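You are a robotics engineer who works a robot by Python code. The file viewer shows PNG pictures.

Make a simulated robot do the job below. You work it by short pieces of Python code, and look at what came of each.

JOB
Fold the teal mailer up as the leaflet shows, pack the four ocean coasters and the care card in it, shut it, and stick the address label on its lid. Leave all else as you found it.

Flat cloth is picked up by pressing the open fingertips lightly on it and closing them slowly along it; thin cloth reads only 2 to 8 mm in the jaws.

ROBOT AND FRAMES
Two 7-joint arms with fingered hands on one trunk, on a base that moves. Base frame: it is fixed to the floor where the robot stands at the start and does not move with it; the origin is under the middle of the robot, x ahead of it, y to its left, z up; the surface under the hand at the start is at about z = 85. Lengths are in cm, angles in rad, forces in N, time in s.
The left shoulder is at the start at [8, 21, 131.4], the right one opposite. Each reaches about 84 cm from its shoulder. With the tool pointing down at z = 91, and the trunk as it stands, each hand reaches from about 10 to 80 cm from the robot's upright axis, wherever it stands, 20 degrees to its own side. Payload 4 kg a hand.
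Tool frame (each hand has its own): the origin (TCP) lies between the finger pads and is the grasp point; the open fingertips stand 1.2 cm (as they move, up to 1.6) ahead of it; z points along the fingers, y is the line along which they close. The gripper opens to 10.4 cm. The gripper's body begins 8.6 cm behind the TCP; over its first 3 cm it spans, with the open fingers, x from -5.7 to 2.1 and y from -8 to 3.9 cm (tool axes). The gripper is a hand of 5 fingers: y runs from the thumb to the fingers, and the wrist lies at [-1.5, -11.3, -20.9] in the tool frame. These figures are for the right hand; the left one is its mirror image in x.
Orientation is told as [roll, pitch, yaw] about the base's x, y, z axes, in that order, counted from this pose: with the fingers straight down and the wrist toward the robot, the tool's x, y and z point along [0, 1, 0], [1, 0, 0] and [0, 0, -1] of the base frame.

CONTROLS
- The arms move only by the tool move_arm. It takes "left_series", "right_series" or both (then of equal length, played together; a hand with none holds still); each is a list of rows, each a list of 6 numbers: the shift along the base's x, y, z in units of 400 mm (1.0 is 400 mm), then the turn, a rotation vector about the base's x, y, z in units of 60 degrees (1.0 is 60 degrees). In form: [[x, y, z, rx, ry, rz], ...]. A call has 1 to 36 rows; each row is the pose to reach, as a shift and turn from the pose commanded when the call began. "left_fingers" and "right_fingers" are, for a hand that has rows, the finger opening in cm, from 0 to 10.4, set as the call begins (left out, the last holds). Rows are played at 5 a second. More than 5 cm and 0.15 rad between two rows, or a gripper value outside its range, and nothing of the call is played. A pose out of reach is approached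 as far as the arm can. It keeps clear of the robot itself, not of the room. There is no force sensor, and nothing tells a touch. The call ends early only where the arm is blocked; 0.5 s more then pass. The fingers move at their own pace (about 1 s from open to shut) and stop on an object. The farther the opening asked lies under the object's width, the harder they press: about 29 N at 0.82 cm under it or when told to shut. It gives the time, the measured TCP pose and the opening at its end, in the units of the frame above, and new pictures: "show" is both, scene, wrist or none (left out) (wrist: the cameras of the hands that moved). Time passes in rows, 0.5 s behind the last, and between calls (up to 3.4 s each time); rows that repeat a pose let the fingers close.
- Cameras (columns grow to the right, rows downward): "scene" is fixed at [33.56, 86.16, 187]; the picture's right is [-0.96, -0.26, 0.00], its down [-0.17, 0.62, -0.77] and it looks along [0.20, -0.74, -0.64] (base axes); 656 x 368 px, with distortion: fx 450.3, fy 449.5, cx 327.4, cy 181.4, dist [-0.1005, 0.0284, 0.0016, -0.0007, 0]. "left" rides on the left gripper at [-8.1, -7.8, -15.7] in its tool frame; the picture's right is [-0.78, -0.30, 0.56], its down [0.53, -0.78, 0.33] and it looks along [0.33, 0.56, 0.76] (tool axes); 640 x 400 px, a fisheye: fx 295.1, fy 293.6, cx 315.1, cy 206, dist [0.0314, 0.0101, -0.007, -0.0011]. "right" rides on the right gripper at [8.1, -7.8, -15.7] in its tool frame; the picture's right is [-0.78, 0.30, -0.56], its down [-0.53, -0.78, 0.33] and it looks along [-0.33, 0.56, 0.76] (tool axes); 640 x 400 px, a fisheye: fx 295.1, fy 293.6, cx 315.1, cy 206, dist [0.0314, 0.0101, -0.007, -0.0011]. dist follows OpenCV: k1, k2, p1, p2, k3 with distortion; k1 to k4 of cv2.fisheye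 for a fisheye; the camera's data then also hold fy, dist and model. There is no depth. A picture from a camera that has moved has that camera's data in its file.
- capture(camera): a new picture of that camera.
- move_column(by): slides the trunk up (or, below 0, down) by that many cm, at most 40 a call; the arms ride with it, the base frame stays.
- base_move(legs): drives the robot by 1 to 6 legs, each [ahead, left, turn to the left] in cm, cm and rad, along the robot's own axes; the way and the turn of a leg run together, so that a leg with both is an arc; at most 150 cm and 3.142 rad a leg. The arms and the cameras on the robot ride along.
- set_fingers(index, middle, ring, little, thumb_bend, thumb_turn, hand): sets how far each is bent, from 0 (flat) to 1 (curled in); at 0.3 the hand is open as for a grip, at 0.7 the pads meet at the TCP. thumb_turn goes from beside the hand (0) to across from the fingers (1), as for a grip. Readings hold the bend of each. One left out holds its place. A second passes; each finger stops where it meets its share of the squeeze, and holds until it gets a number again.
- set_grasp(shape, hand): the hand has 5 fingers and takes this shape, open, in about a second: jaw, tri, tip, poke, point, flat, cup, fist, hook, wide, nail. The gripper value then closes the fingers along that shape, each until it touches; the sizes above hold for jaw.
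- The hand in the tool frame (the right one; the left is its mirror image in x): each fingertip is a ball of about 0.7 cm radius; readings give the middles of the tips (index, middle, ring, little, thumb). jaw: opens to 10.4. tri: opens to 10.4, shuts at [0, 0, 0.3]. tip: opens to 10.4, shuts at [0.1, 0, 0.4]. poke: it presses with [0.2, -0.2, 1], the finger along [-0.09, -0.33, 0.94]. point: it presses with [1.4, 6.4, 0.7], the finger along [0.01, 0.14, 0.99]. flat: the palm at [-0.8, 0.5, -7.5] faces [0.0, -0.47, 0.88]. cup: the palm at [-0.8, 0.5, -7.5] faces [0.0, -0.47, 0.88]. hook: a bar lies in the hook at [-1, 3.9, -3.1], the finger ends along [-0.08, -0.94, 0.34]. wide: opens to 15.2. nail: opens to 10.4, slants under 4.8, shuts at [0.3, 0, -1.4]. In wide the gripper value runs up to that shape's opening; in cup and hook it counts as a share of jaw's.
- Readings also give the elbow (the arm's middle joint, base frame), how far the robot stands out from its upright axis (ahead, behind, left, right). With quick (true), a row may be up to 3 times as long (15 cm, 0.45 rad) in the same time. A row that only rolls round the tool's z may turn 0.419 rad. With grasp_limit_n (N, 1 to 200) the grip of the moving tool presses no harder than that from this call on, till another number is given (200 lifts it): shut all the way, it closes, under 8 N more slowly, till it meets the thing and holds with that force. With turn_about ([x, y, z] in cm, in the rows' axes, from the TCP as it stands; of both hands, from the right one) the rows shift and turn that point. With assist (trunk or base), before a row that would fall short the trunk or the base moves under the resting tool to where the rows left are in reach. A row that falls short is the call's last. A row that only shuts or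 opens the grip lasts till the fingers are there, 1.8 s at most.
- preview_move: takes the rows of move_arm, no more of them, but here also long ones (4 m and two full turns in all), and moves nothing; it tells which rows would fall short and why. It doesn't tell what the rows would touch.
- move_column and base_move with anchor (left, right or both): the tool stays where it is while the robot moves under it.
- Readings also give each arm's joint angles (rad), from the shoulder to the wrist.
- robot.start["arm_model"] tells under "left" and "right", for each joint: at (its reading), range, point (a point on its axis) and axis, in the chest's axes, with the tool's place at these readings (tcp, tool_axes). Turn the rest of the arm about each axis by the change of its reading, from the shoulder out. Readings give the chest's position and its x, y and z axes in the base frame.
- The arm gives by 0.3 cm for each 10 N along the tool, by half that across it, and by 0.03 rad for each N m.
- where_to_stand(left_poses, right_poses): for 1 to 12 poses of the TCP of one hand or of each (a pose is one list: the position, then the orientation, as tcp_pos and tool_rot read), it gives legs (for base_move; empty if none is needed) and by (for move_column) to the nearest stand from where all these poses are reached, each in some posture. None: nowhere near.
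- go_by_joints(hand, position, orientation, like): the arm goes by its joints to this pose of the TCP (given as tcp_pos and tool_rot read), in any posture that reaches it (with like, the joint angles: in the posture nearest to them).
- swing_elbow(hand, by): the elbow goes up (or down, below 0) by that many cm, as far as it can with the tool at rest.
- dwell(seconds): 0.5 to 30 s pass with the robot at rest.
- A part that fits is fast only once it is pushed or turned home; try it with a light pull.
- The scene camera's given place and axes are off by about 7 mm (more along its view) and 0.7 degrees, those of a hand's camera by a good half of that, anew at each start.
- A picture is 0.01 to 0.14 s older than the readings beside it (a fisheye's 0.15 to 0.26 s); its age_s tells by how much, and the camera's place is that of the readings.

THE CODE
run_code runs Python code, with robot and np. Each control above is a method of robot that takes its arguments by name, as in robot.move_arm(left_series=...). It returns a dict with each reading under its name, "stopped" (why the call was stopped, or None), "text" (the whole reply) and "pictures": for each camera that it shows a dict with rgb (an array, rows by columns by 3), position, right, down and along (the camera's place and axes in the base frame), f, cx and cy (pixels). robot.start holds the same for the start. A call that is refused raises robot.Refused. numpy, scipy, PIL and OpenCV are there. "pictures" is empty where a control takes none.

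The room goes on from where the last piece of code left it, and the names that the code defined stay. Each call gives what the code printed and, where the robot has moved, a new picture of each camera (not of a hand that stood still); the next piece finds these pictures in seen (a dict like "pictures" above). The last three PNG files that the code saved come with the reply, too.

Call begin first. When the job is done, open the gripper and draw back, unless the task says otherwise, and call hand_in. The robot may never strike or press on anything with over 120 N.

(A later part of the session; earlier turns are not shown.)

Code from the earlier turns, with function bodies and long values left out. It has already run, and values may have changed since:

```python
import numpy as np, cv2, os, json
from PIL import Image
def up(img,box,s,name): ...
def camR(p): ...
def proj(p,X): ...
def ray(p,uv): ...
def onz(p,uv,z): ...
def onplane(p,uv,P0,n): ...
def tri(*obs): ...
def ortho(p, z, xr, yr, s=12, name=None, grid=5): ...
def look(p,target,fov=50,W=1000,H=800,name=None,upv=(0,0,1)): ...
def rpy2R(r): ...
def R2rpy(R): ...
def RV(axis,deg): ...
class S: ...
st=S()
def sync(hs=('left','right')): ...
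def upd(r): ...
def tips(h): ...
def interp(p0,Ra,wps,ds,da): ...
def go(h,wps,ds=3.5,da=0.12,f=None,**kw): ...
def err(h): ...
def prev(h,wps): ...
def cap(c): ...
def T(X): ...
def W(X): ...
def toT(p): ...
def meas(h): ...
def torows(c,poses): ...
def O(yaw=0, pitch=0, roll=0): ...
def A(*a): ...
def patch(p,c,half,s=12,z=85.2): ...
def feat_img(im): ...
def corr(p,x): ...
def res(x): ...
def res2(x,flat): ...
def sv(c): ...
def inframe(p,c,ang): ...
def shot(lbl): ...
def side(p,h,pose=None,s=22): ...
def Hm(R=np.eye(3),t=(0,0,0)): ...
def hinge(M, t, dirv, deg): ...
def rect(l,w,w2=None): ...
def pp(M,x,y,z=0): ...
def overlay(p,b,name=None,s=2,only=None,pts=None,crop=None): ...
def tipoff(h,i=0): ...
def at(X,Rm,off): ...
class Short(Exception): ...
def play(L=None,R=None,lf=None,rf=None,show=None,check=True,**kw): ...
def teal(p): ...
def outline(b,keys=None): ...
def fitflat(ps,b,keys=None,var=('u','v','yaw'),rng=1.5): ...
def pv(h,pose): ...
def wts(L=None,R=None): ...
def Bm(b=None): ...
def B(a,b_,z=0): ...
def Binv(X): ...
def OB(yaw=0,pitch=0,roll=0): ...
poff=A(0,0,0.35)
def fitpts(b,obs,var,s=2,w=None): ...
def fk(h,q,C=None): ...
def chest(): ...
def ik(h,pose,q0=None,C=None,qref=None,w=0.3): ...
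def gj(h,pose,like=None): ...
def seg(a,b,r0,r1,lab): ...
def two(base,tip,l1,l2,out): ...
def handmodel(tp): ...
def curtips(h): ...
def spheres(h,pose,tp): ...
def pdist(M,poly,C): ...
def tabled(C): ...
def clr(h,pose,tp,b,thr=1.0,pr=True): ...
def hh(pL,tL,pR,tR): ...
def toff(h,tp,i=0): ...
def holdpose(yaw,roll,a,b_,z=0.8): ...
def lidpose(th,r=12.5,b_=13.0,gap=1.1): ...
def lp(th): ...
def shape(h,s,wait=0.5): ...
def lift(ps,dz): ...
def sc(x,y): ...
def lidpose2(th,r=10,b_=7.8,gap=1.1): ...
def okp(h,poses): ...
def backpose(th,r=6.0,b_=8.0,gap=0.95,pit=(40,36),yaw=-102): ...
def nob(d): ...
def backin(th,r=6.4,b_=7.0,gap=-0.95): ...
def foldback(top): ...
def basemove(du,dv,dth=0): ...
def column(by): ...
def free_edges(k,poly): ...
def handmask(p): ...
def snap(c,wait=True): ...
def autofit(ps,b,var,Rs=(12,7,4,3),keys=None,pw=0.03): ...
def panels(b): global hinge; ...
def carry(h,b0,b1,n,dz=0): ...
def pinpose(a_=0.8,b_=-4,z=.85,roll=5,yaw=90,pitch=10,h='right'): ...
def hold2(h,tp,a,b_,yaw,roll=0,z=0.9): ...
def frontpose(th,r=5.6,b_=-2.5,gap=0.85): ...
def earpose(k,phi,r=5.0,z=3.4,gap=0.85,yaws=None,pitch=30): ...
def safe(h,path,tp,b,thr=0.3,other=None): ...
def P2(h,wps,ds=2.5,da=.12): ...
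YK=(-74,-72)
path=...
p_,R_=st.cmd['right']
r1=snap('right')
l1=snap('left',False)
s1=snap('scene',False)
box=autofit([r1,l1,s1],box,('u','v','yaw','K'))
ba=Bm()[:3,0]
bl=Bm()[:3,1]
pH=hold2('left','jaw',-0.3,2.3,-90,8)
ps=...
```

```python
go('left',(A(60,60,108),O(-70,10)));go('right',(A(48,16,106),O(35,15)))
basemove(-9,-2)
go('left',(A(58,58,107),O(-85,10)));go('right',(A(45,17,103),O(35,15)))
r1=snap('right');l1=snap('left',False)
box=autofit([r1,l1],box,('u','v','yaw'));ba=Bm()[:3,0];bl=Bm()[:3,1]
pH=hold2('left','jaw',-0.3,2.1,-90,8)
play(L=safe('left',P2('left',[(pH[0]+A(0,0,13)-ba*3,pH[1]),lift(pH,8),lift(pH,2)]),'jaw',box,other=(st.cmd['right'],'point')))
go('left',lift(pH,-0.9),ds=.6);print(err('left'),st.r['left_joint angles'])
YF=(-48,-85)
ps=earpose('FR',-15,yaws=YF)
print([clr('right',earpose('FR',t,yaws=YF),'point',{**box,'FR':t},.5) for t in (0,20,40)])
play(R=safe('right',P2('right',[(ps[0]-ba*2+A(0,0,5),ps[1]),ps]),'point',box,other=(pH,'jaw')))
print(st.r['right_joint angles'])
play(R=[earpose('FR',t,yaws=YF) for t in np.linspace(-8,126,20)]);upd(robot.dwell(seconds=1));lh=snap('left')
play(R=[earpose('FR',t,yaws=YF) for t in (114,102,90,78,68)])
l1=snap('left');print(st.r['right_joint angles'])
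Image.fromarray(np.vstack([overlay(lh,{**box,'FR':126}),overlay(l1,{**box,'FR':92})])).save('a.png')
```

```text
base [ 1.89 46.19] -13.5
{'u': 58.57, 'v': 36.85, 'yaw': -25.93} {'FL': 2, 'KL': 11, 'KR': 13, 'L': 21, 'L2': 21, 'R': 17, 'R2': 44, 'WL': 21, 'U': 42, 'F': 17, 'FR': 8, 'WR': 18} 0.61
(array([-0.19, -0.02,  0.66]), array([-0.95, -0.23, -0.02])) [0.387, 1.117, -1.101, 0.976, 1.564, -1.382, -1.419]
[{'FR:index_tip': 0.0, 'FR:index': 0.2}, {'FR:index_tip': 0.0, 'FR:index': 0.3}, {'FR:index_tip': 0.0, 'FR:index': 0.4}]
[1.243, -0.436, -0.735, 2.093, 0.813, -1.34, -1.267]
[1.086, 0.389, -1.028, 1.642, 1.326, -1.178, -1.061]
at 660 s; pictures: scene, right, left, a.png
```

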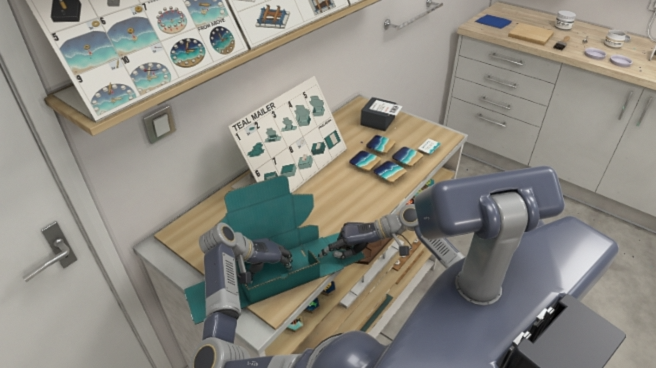

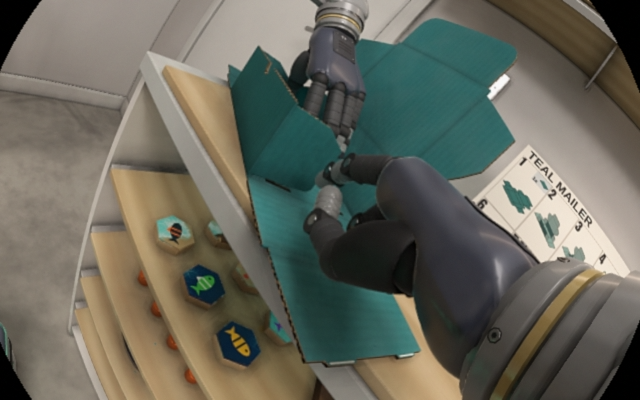

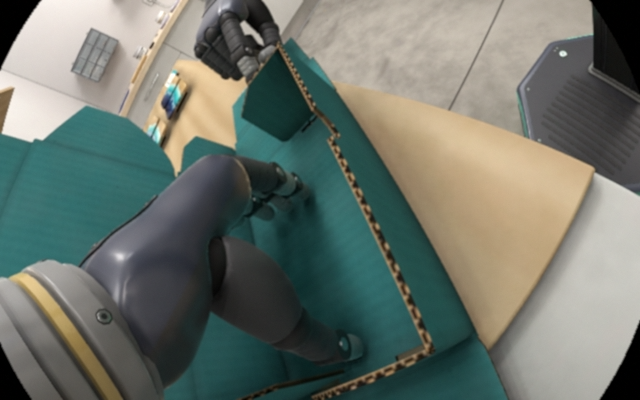

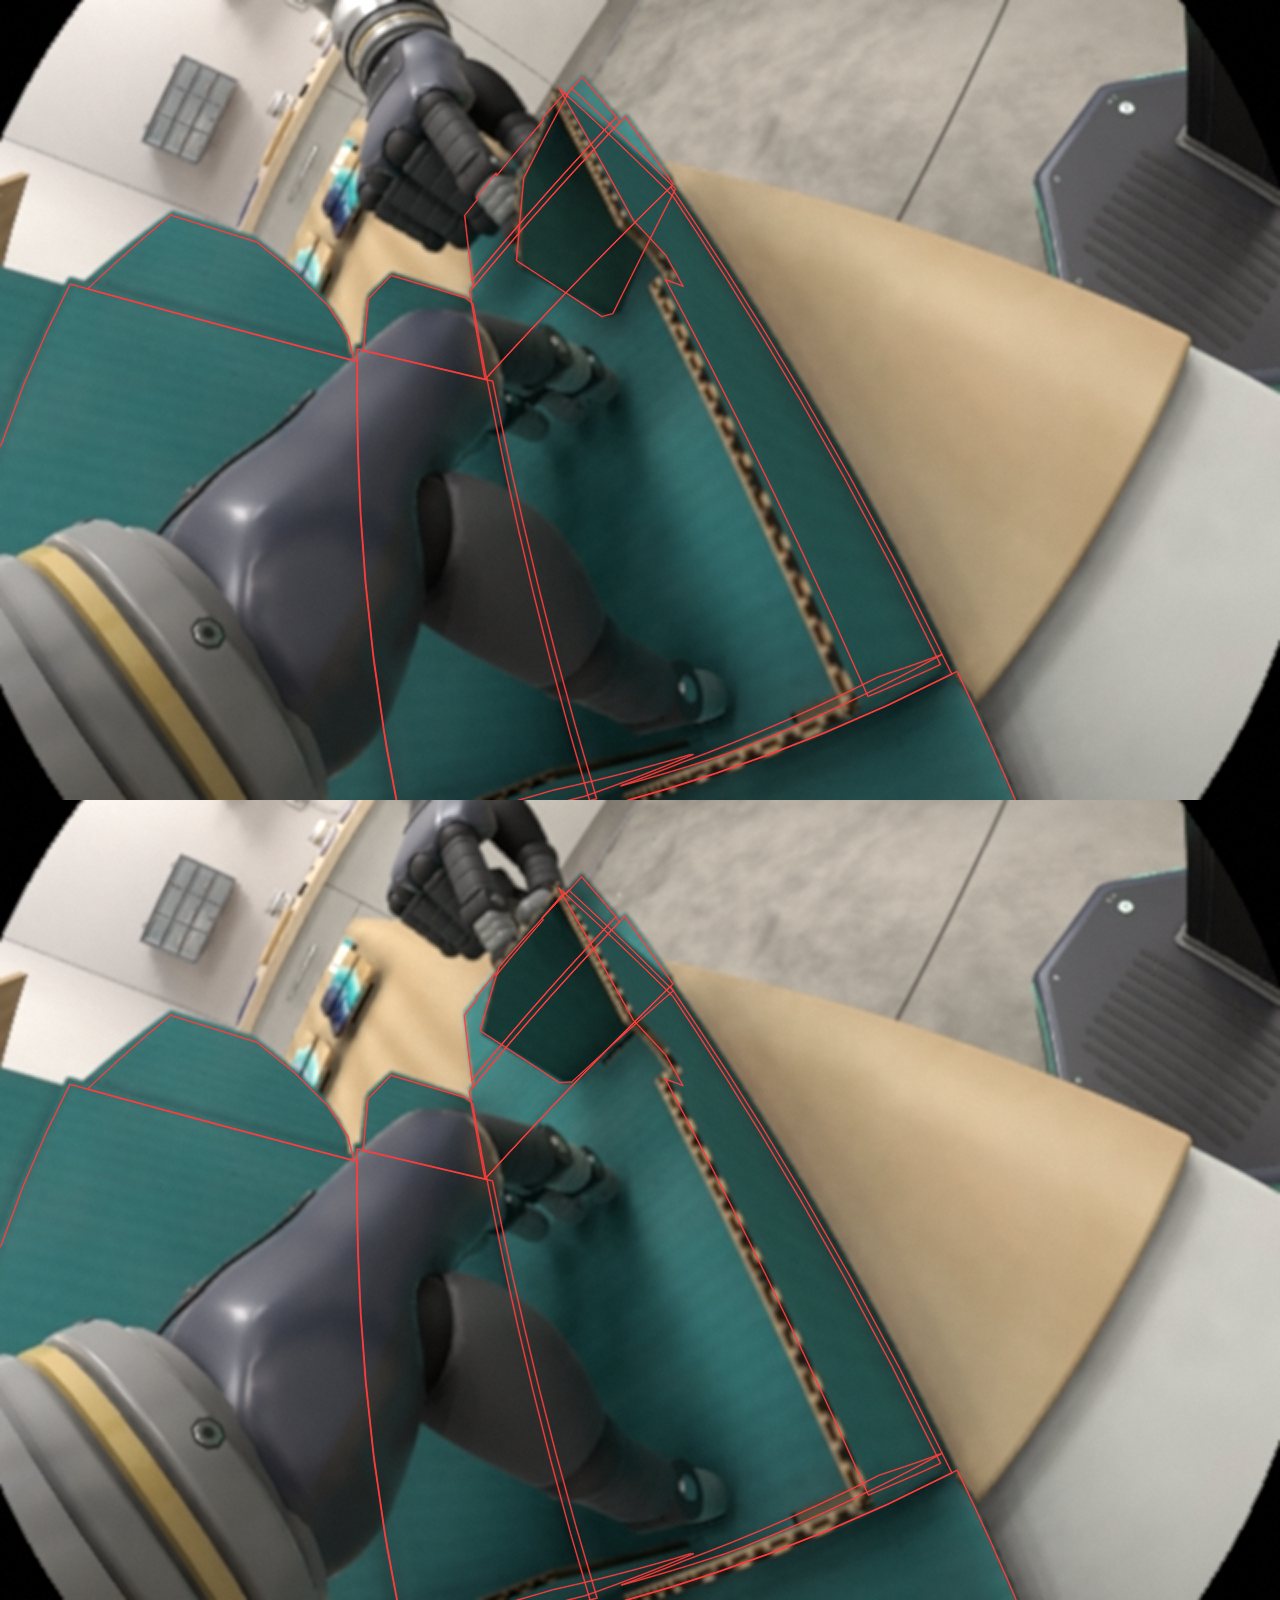

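```python
box.update(FR=92)
YK=(-92,-75)
ps=earpose('KR',-22,yaws=YK,r=4.8)
play(R=safe('right',P2('right',[at(B(-2,-20,6),OB(70,28),toff('right','point')),at(B(6,-20.5,6),OB(85,28),toff('right','point')),at(B(9.3,-17.5,4),OB(90,30),toff('right','point')),ps],ds=2),'point',box,other=(pH,'jaw')))
print(T(st.r['right_elbow']))
play(R=[earpose('KR',t,yaws=YK) for t in np.linspace(-14,127,21)]);upd(robot.dwell(seconds=1));lh=snap('left')
play(R=[earpose('KR',t,yaws=YK) for t in (116,104,92,80,68)])
box['KR']=92
play(R=safe('right',P2('right',[at(B(0,-21,9),OB(80,25),toff('right','point'))]),'point',box,thr=.2))
r1=snap('right');l1=snap('left',False);s1=snap('scene',False)
Image.fromarray(np.vstack([overlay(r1,box),overlay(l1,box)])).save('a.png')
```

```text
[ 25.65   7.02 103.93]
at 680 s; pictures: scene, right, a.png
```

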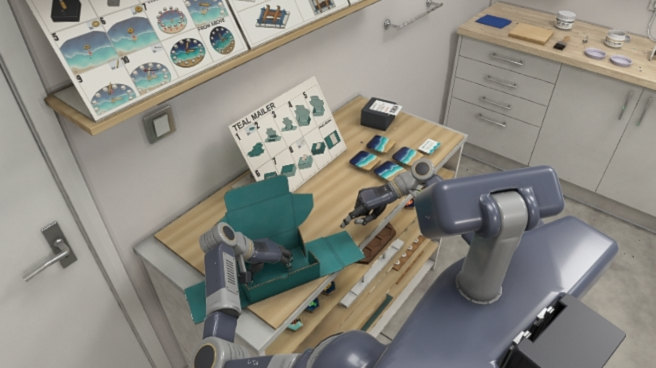

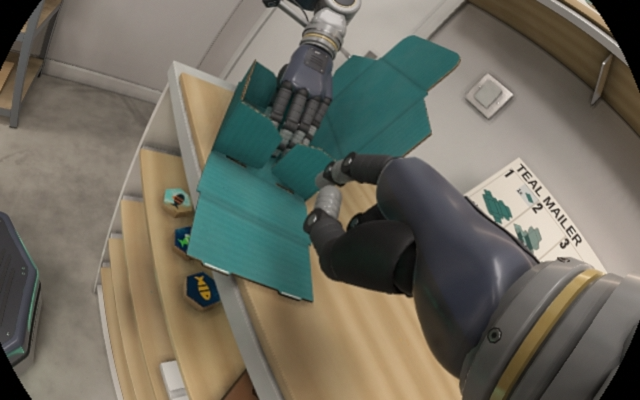

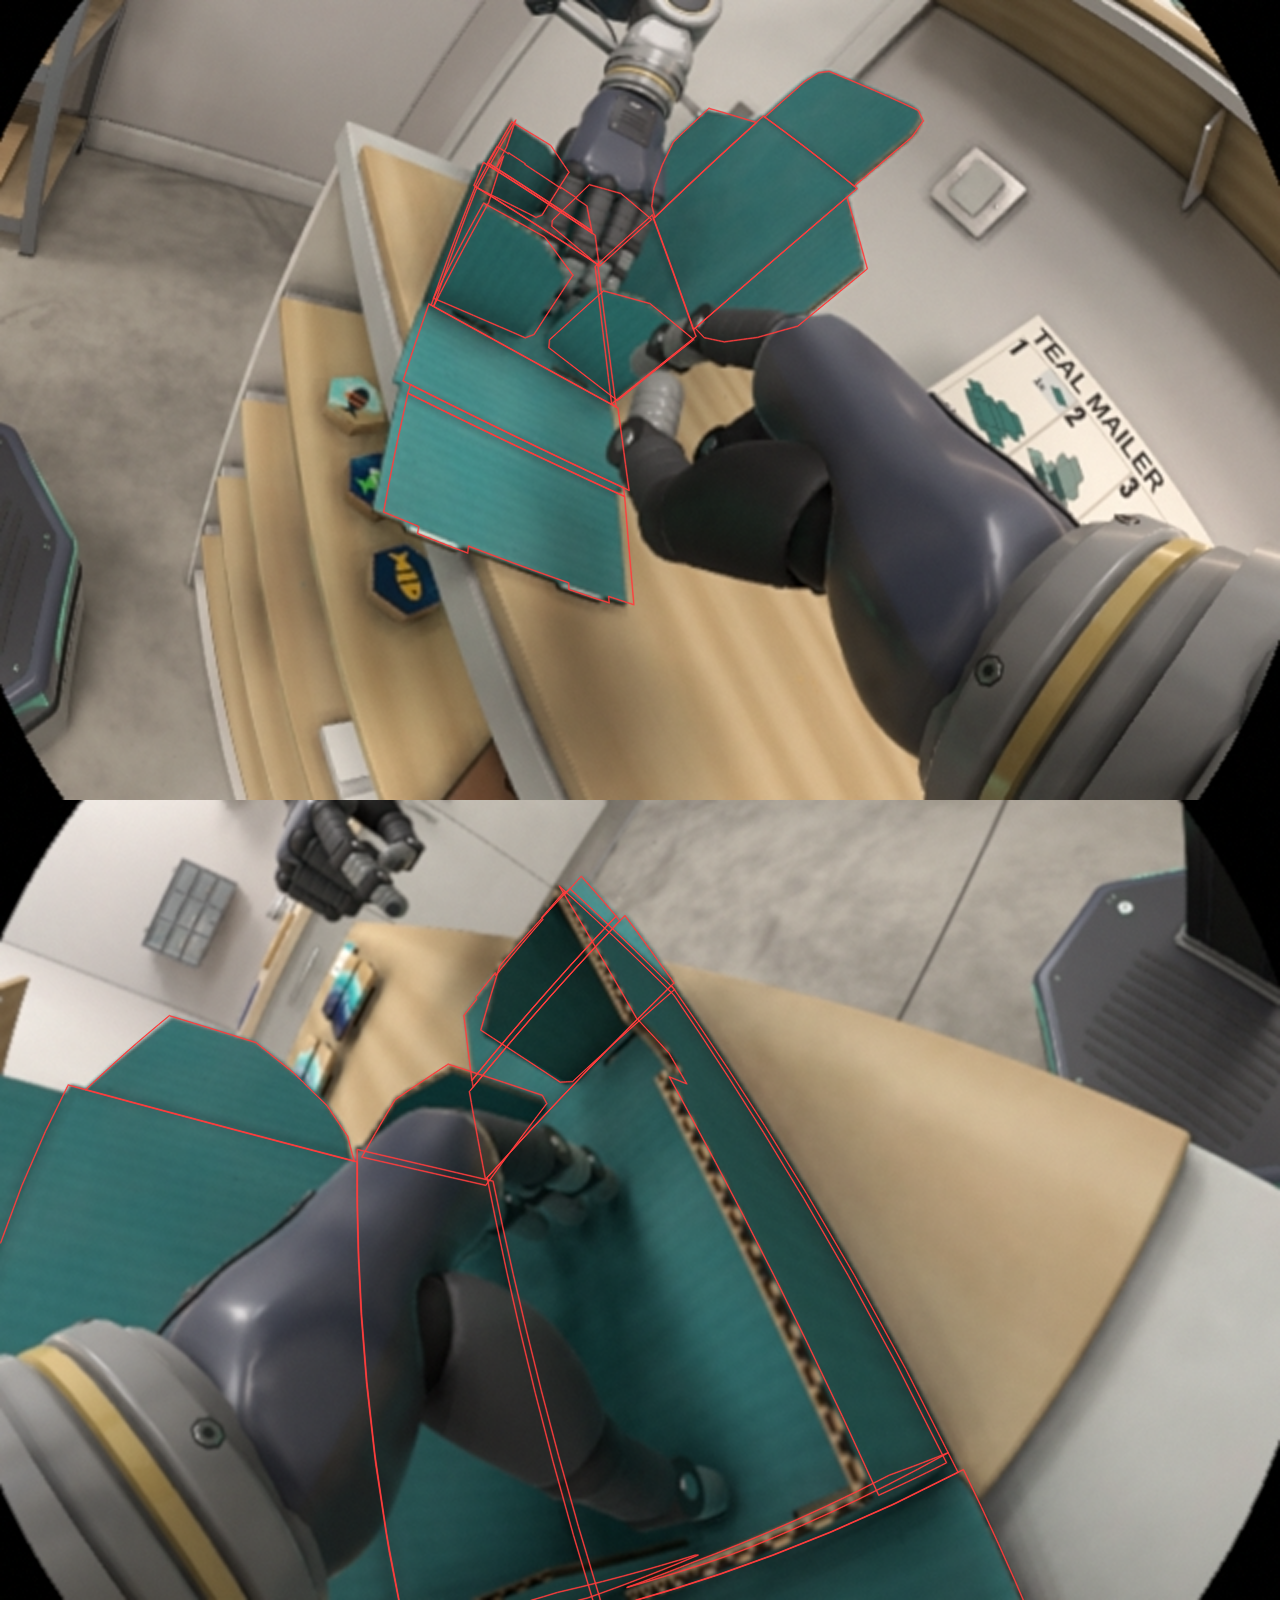

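```python
def sidepose(h,th,r,a_,yaw,pitch,gap=0.95,tp='point'):
    sg=1 if h=='left' else -1;t=np.radians(th)
    X=B(a_,sg*(10.32+r*np.cos(t)+gap*np.sin(t)),-.2+r*np.sin(t)-gap*np.cos(t))
    return at(X,OB(-sg*yaw,pitch),toff(h,tp))
def rp(th):
    return sidepose('right',th,np.interp(th,[0,50,70],[12.3,12.0,6.2]),np.interp(th,[0,30,70],[-4.4,-4,-1]),np.interp(th,[0,20,70],[48,52,85]),np.interp(th,[0,50,90],[62,62,42]),gap=np.interp(th,[0,70],[1.2,.9]))
for th in (-6,0,15,30,50,60,70,90):
    print(th,clr('right',rp(th),'point',{**box,'R':max(th,0)},.6),hh(pH,'jaw',rp(th),'point'))
ps=rp(-7);dirf=ps[1][:,2].copy();dirf[2]=0
path=P2('right',[(ps[0]-dirf*7+A(0,0,9),ps[1]),(ps[0]-dirf*6,ps[1]),ps],ds=2.5)
print([clr('right',p_,'point',box,.4) for p_ in path]);print(okp('right',path+[rp(t) for t in np.linspace(0,90,16)]))
```

```text
-6 {'R2:index': 0.3} (17.9, 'index_tip', 'index_tip')
0 {'R2:index_tip': -0.4, 'R2:index': -0.8} (17.8, 'index', 'index_tip')
15 {'R2:index_tip': -0.2, 'R2:index': -0.3} (17.2, 'index', 'index_tip')
30 {'R2:index_tip': 0.1, 'R2:index': 0.1} (16.3, 'index', 'index_tip')
50 {'R2:index_tip': 0.2, 'R2:index': 0.5} (14.2, 'index', 'index_tip')
60 {'R2:index_tip': 0.2} (10.9, 'index', 'index_tip')
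70 {'R:index_tip': 0.2, 'R1:index_tip': 0.5} (8.2, 'index', 'index_tip')
90 {'R:index_tip': 0.2, 'R1:index_tip': 0.5} (6.3, 'index', 'index_tip')
[{}, {}, {}, {}, {}, {}, {}, {}, {}, {}, {}, {}, {}, {}, {}]
every row is in reach
at 682 s; pictures: scene
```

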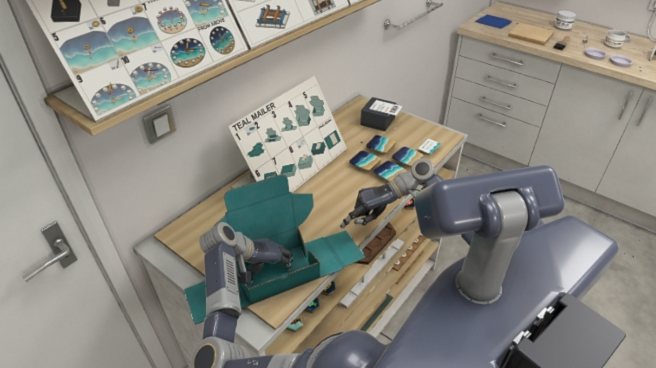

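```python
play(R=path);print(st.r['right_joint angles'],T(st.r['right_elbow']))
play(R=[rp(t) for t in list(np.linspace(-4,50,16))+list(np.linspace(52,70,10))+[74,78,82,86,88]])
print(err('right'),st.r['right_joint angles'],st.r['right_fingertips'][0])
r1=snap('right');l1=snap('left',False);s1=snap('scene',False)
bb={**box,'R':88}
Image.fromarray(np.vstack([overlay(r1,bb),overlay(l1,bb)])).save('a.png')
```

```text
[1.461, -0.108, -0.74, 1.225, 1.74, -1.41, -2.035] [ 4.   28.53 88.23]
(array([-0.05,  0.09,  0.02]), array([0.21, 0.07, 0.05])) [0.86, 0.661, -1.0, 1.187, 1.929, -1.243, -1.497] [1.34, 6.19, 0.04]
at 697 s; pictures: scene, right, a.png
```

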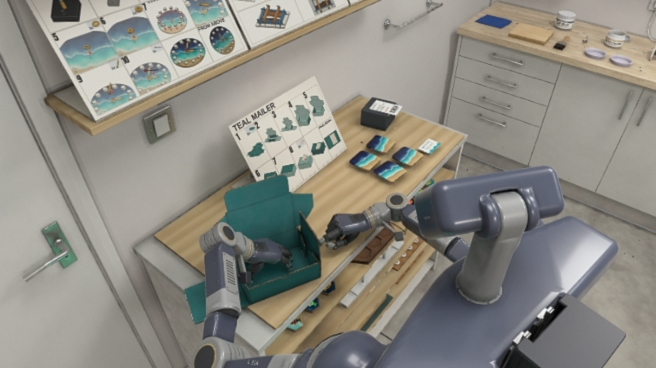

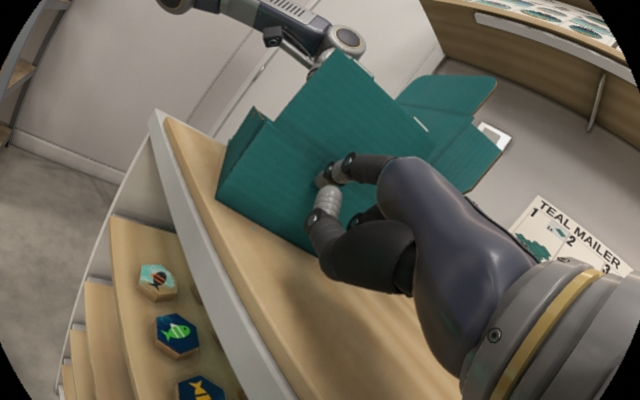

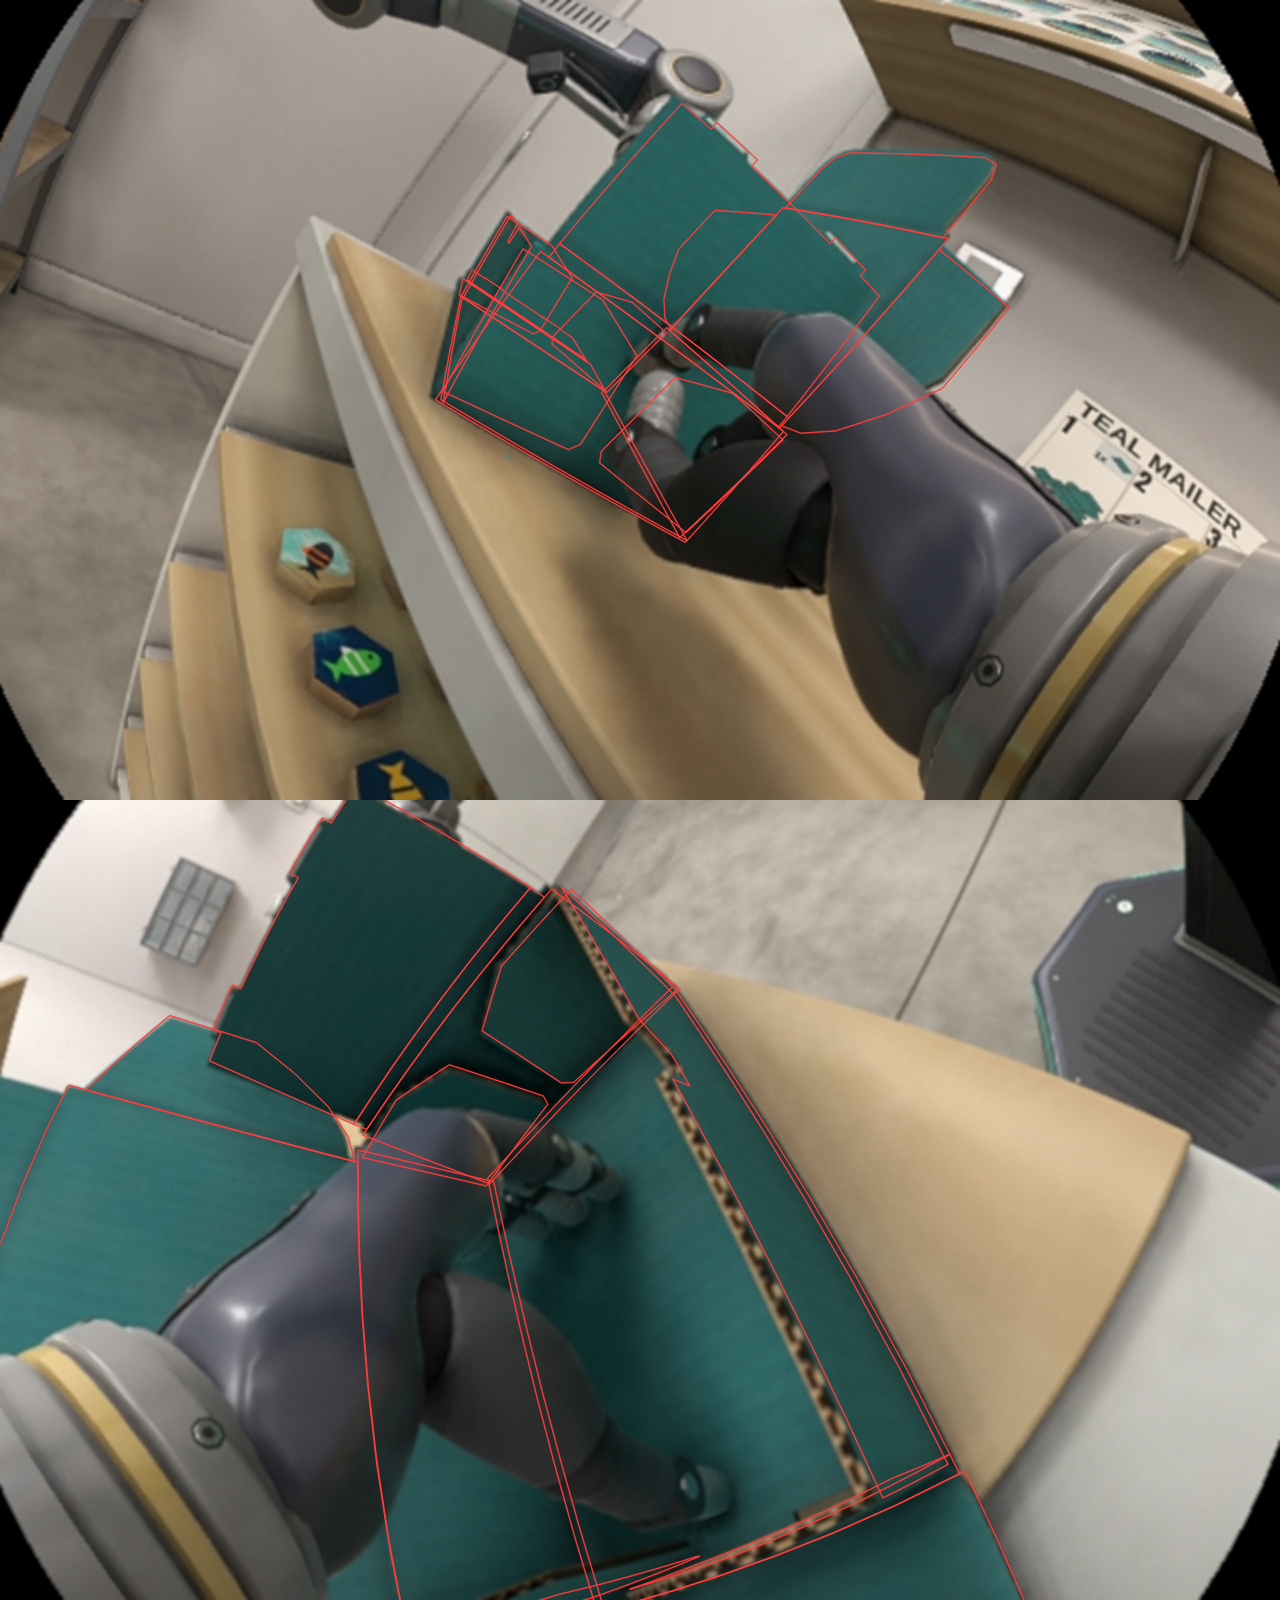

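```python
play(R=[rp(t) for t in (90,92,92,92)])
play(R=[sidepose('right',t,6.2,-1,85,np.interp(t,[40,90],[58,42])) for t in (84,74,64,54,46)])
go('right',at(B(-3,-24,9),OB(80,45),toff('right','point')))
go('right',at(B(-6,-25,20),OB(70,15),toff('right','point')))
box['R']=58
p_,R_=st.cmd['left'];go('left',[(p_+A(0,0,10),R_),(p_+A(0,0,14)-ba*5+bl*16,R_)],ds=2)
shape('left','point');shape('right','jaw')
r1=snap('right');l1=snap('left',False);s1=snap('scene',False)
box=autofit([r1,l1,s1],box,('u','v','yaw','K','R','R1','WL'));ba=Bm()[:3,0];bl=Bm()[:3,1]
Image.fromarray(np.vstack([overlay(r1,box),overlay(l1,box)])).save('a.png')
```

```text
{'u': 58.74, 'v': 36.65, 'yaw': -25.72, 'K': 82.48, 'R': 59.52, 'R1': 12.68, 'WL': 21.68} {'FL': 3, 'KL': 6, 'KR': 6, 'L2': 47, 'WL': 25, 'U': 72, 'F': 16, 'L': 19, 'R': 20, 'R2': 44, 'WR': 34} 0.52
at 715 s; pictures: scene, right, left, a.png
```

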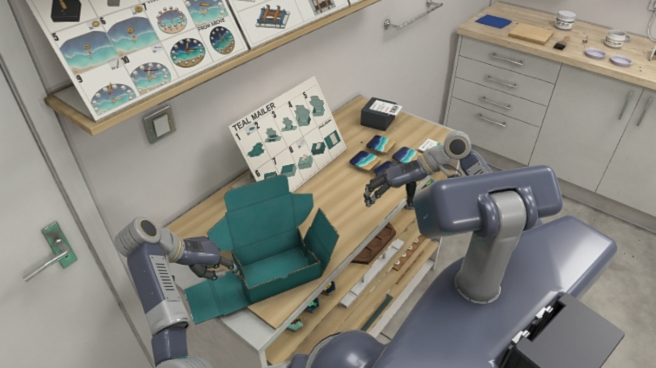

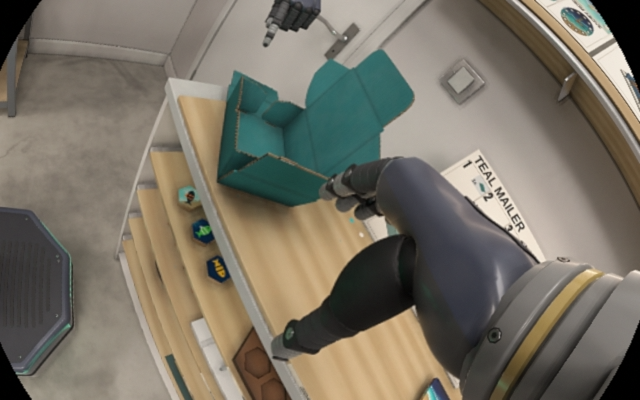

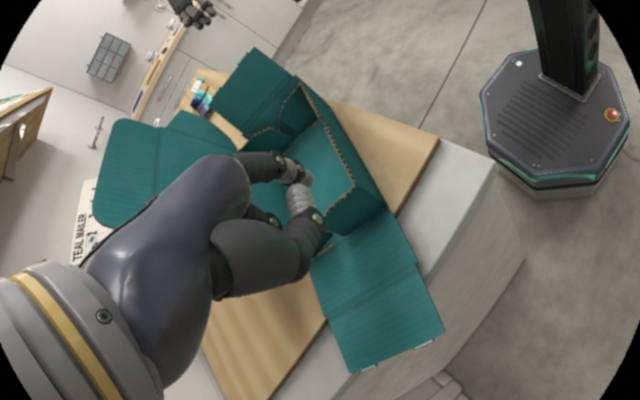

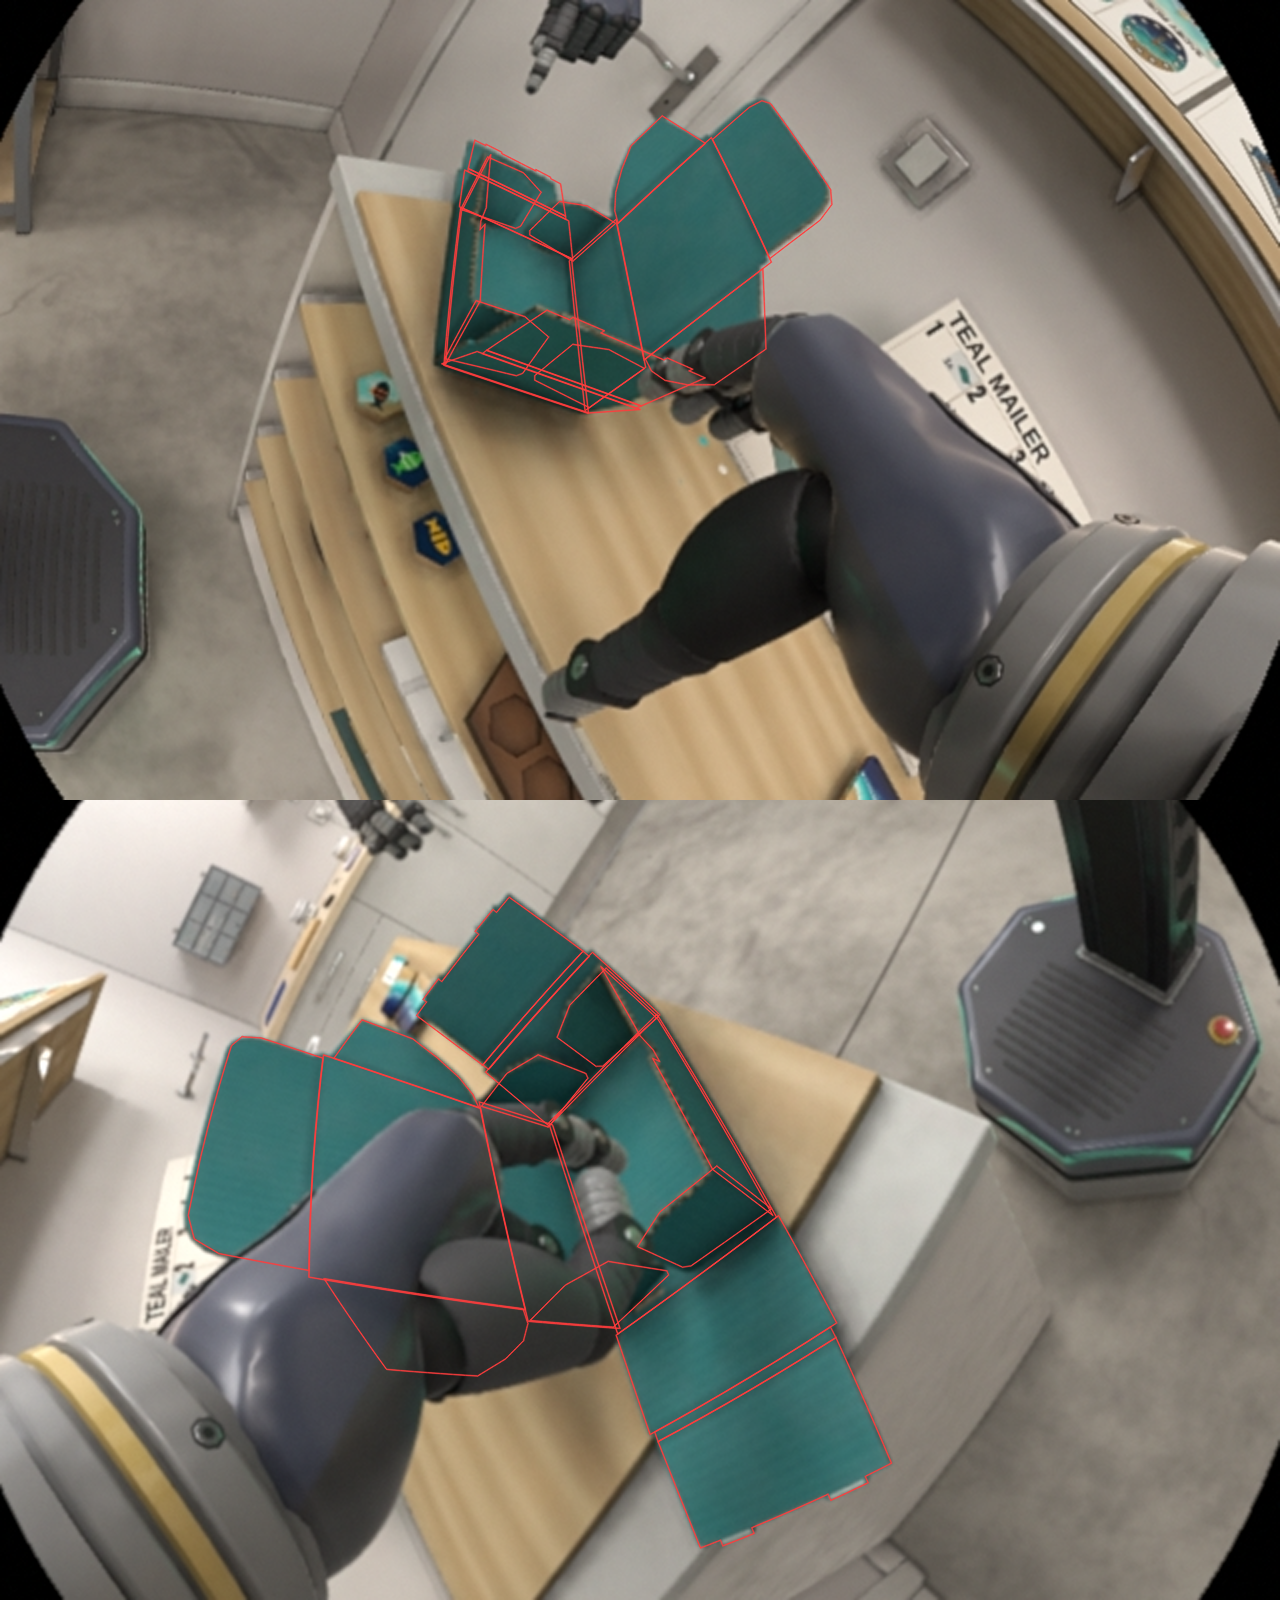

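```python
shape('left','jaw')
go('left',(A(55,58,112),O(-50,10)));go('right',(A(46,18,108),O(40,10)))
basemove(8,2)
go('left',(A(60,60,110),O(-50,10)));go('right',(A(48,18,108),O(45,10)),f=5.0)
r1=snap('right');l1=snap('left',False);tr=curtips('right');print(tr)
box=autofit([r1,l1],box,('u','v','yaw','WL'));ba=Bm()[:3,0];bl=Bm()[:3,1]
pH=hold2('right',tr,-0.6,-5.2,90,3);print(nob(clr('right',pH,tr,box,1.3)),pv('right',pH))
def wingpose(k,ang,x=3.3,y=9.4,b=None):
    M=panels({**(b or box),k:ang})[k][0];sg=1 if k=='WL' else -1
    z=M[:3,1]*sg;yv=-M[:3,2];Rm=np.array([np.cross(yv,z),yv,z]).T
    return at(pp(M,x,-sg*y,-0.1),Rm,poff)
for ang in (box['WL'],5,-16):
    ps=wingpose('WL',ang);print(ang,clr('left',ps,'shut',{**box,'WL':ang},1.0),pv('left',ps),hh(ps,'shut',pH,tr))
overlay(l1,box,'a.png')
```

```text
base [10.33 47.93] -13.6
[[ 0.61  3.26  0.4 ]
 [-1.11  3.15  0.33]
 [-2.8   3.33 -0.02]
 [-4.25  3.42 -1.28]
 [-0.06 -3.33  0.35]]
{'u': 58.5, 'v': 36.87, 'yaw': -25.47, 'WL': 14.61} {'FL': 2, 'FR': 3, 'KL': 10, 'KR': 9, 'L': 17, 'L2': 45, 'R': 30, 'R2': 26, 'WL': 39, 'WR': 23, 'U': 39, 'F': 17} 0.55
{'FR:thumb_tip': -0.6, 'FR:thumb': -0.9, 'KR:thumb_tip': 0.3, 'KR:thumb': 0.3, 'R:thumb_tip': 1.1, 'R:thumb': 1.2} every row is in reach
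14.61 {'WL:ring_tip': -0.0, 'WL:index': 0.9, 'WL:thumb_tip': -0.1, 'WL:middle_tip': -0.1, 'WL:index_tip': -0.1, 'WL:little_tip': 0.9, 'WL:middle': 0.9} every row is in reach (15.0, 'thumb', 'palm')
5 {'WL:ring_tip': -0.1, 'WL:index': 0.9, 'WL:thumb_tip': -0.1, 'WL:middle_tip': -0.1, 'WL:index_tip': -0.1, 'WL:little_tip': 0.9, 'WL:middle': 0.9} every row is in reach (15.2, 'index_tip', 'little')
-16 {'WL:ring_tip': -0.0, 'WL:index': 0.9, 'WL:thumb_tip': -0.1, 'WL:middle_tip': -0.1, 'WL:index_tip': -0.1, 'WL:little_tip': 0.9, 'WL:middle': 0.9} every row is in reach (15.2, 'index_tip', 'little')
at 730 s; pictures: scene, right, left, a.png
```

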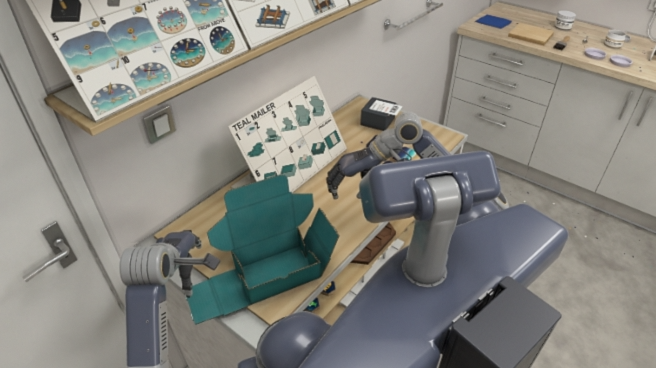

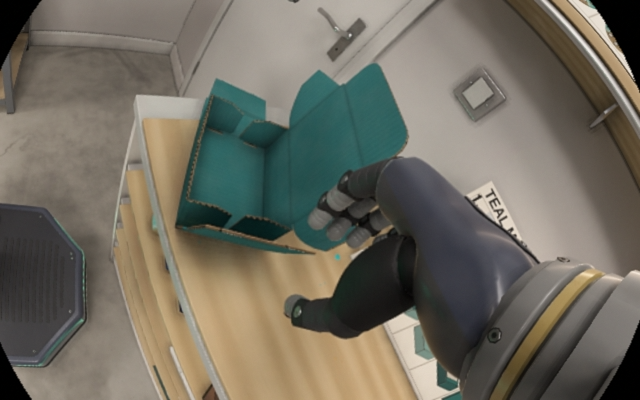

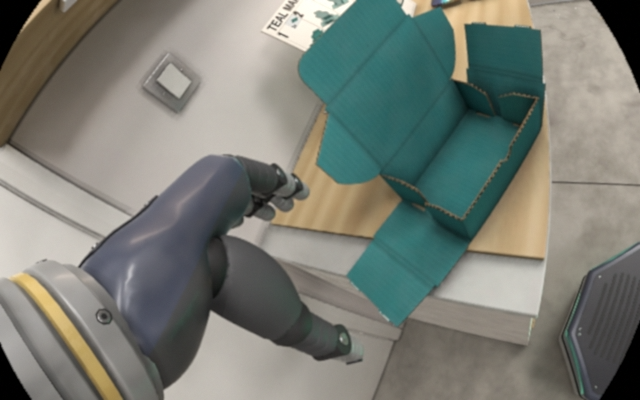

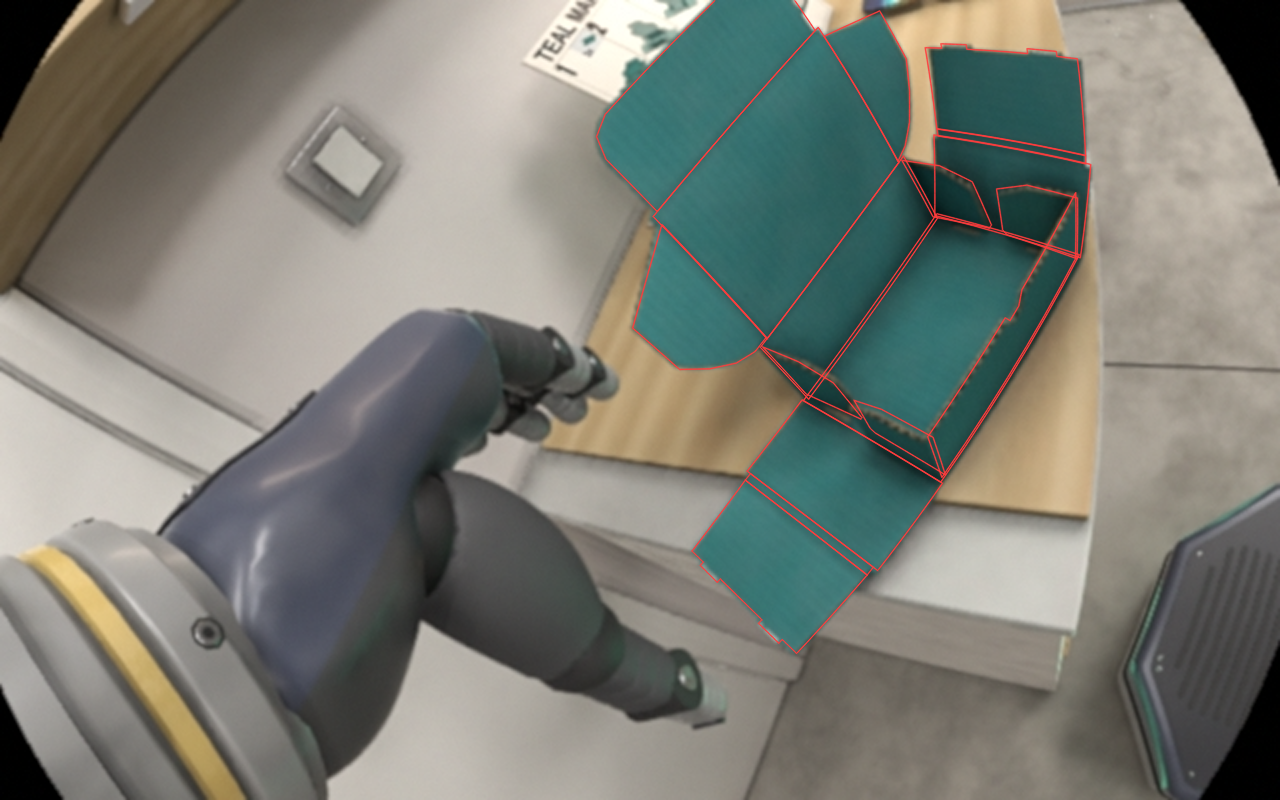

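```python
import inspect
s0=snap('scene');l0=snap('left');r0=snap('right')
overlay(s0,box,'a.png',s=4,crop=(110,148,430,368))
overlay(l0,box,'b.png',s=2)
overlay(r0,box,'c.png',s=2)
print(st.r['text'])
```

```text
time_s: 734.2
left_tcp_pos: [78.47, 32.0, 109.8]
left_tool_rot: [0.001, -0.178, -1.268]
left_gripper_width: 9.57
left_shape: jaw
left_bend: [0.31, 0.3, 0.3, 0.31, 0.34, 0.97]
left_fingertips: [[-0.64, 5.88, 0.35], [1.08, 5.92, 0.35], [2.69, 5.85, 0.07], [4.3, 5.69, -1.84], [0.0, -5.95, 0.08]]
left_joint angles: [1.155, 1.264, -0.852, 1.929, 1.491, -1.513, -0.012]
left_elbow: [70.82, 67.93, 107.58]
right_tcp_pos: [51.28, -1.91, 108.16]
right_tool_rot: [0.0, -0.175, 0.388]
right_gripper_width: 4.95
right_shape: jaw
right_bend: [0.51, 0.51, 0.5, 0.51, 0.51, 1.0]
right_fingertips: [[0.61, 3.26, 0.4], [-1.11, 3.15, 0.33], [-2.8, 3.33, -0.02], [-4.25, 3.42, -1.28], [-0.06, -3.33, 0.35]]
right_joint angles: [1.117, 1.243, -0.908, 1.845, 1.714, -1.518, -0.363]
right_elbow: [15.4, -8.52, 106.97]
trunk travel left (down, up): [-55.4, 28.6]
robot x, y, heading: [28.01, 40.23, -0.633]
stands out: [53.5, 27.0, 54.9, 54.3]
chest position: [28.14, 40.25, 117.96]
chest axes: [[0.8054, -0.5927, -0.0022], [0.5927, 0.8055, 0.0], [0.0018, -0.0013, 1.0]]
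at 735 s; pictures: scene, a.png, b.png, c.png
```

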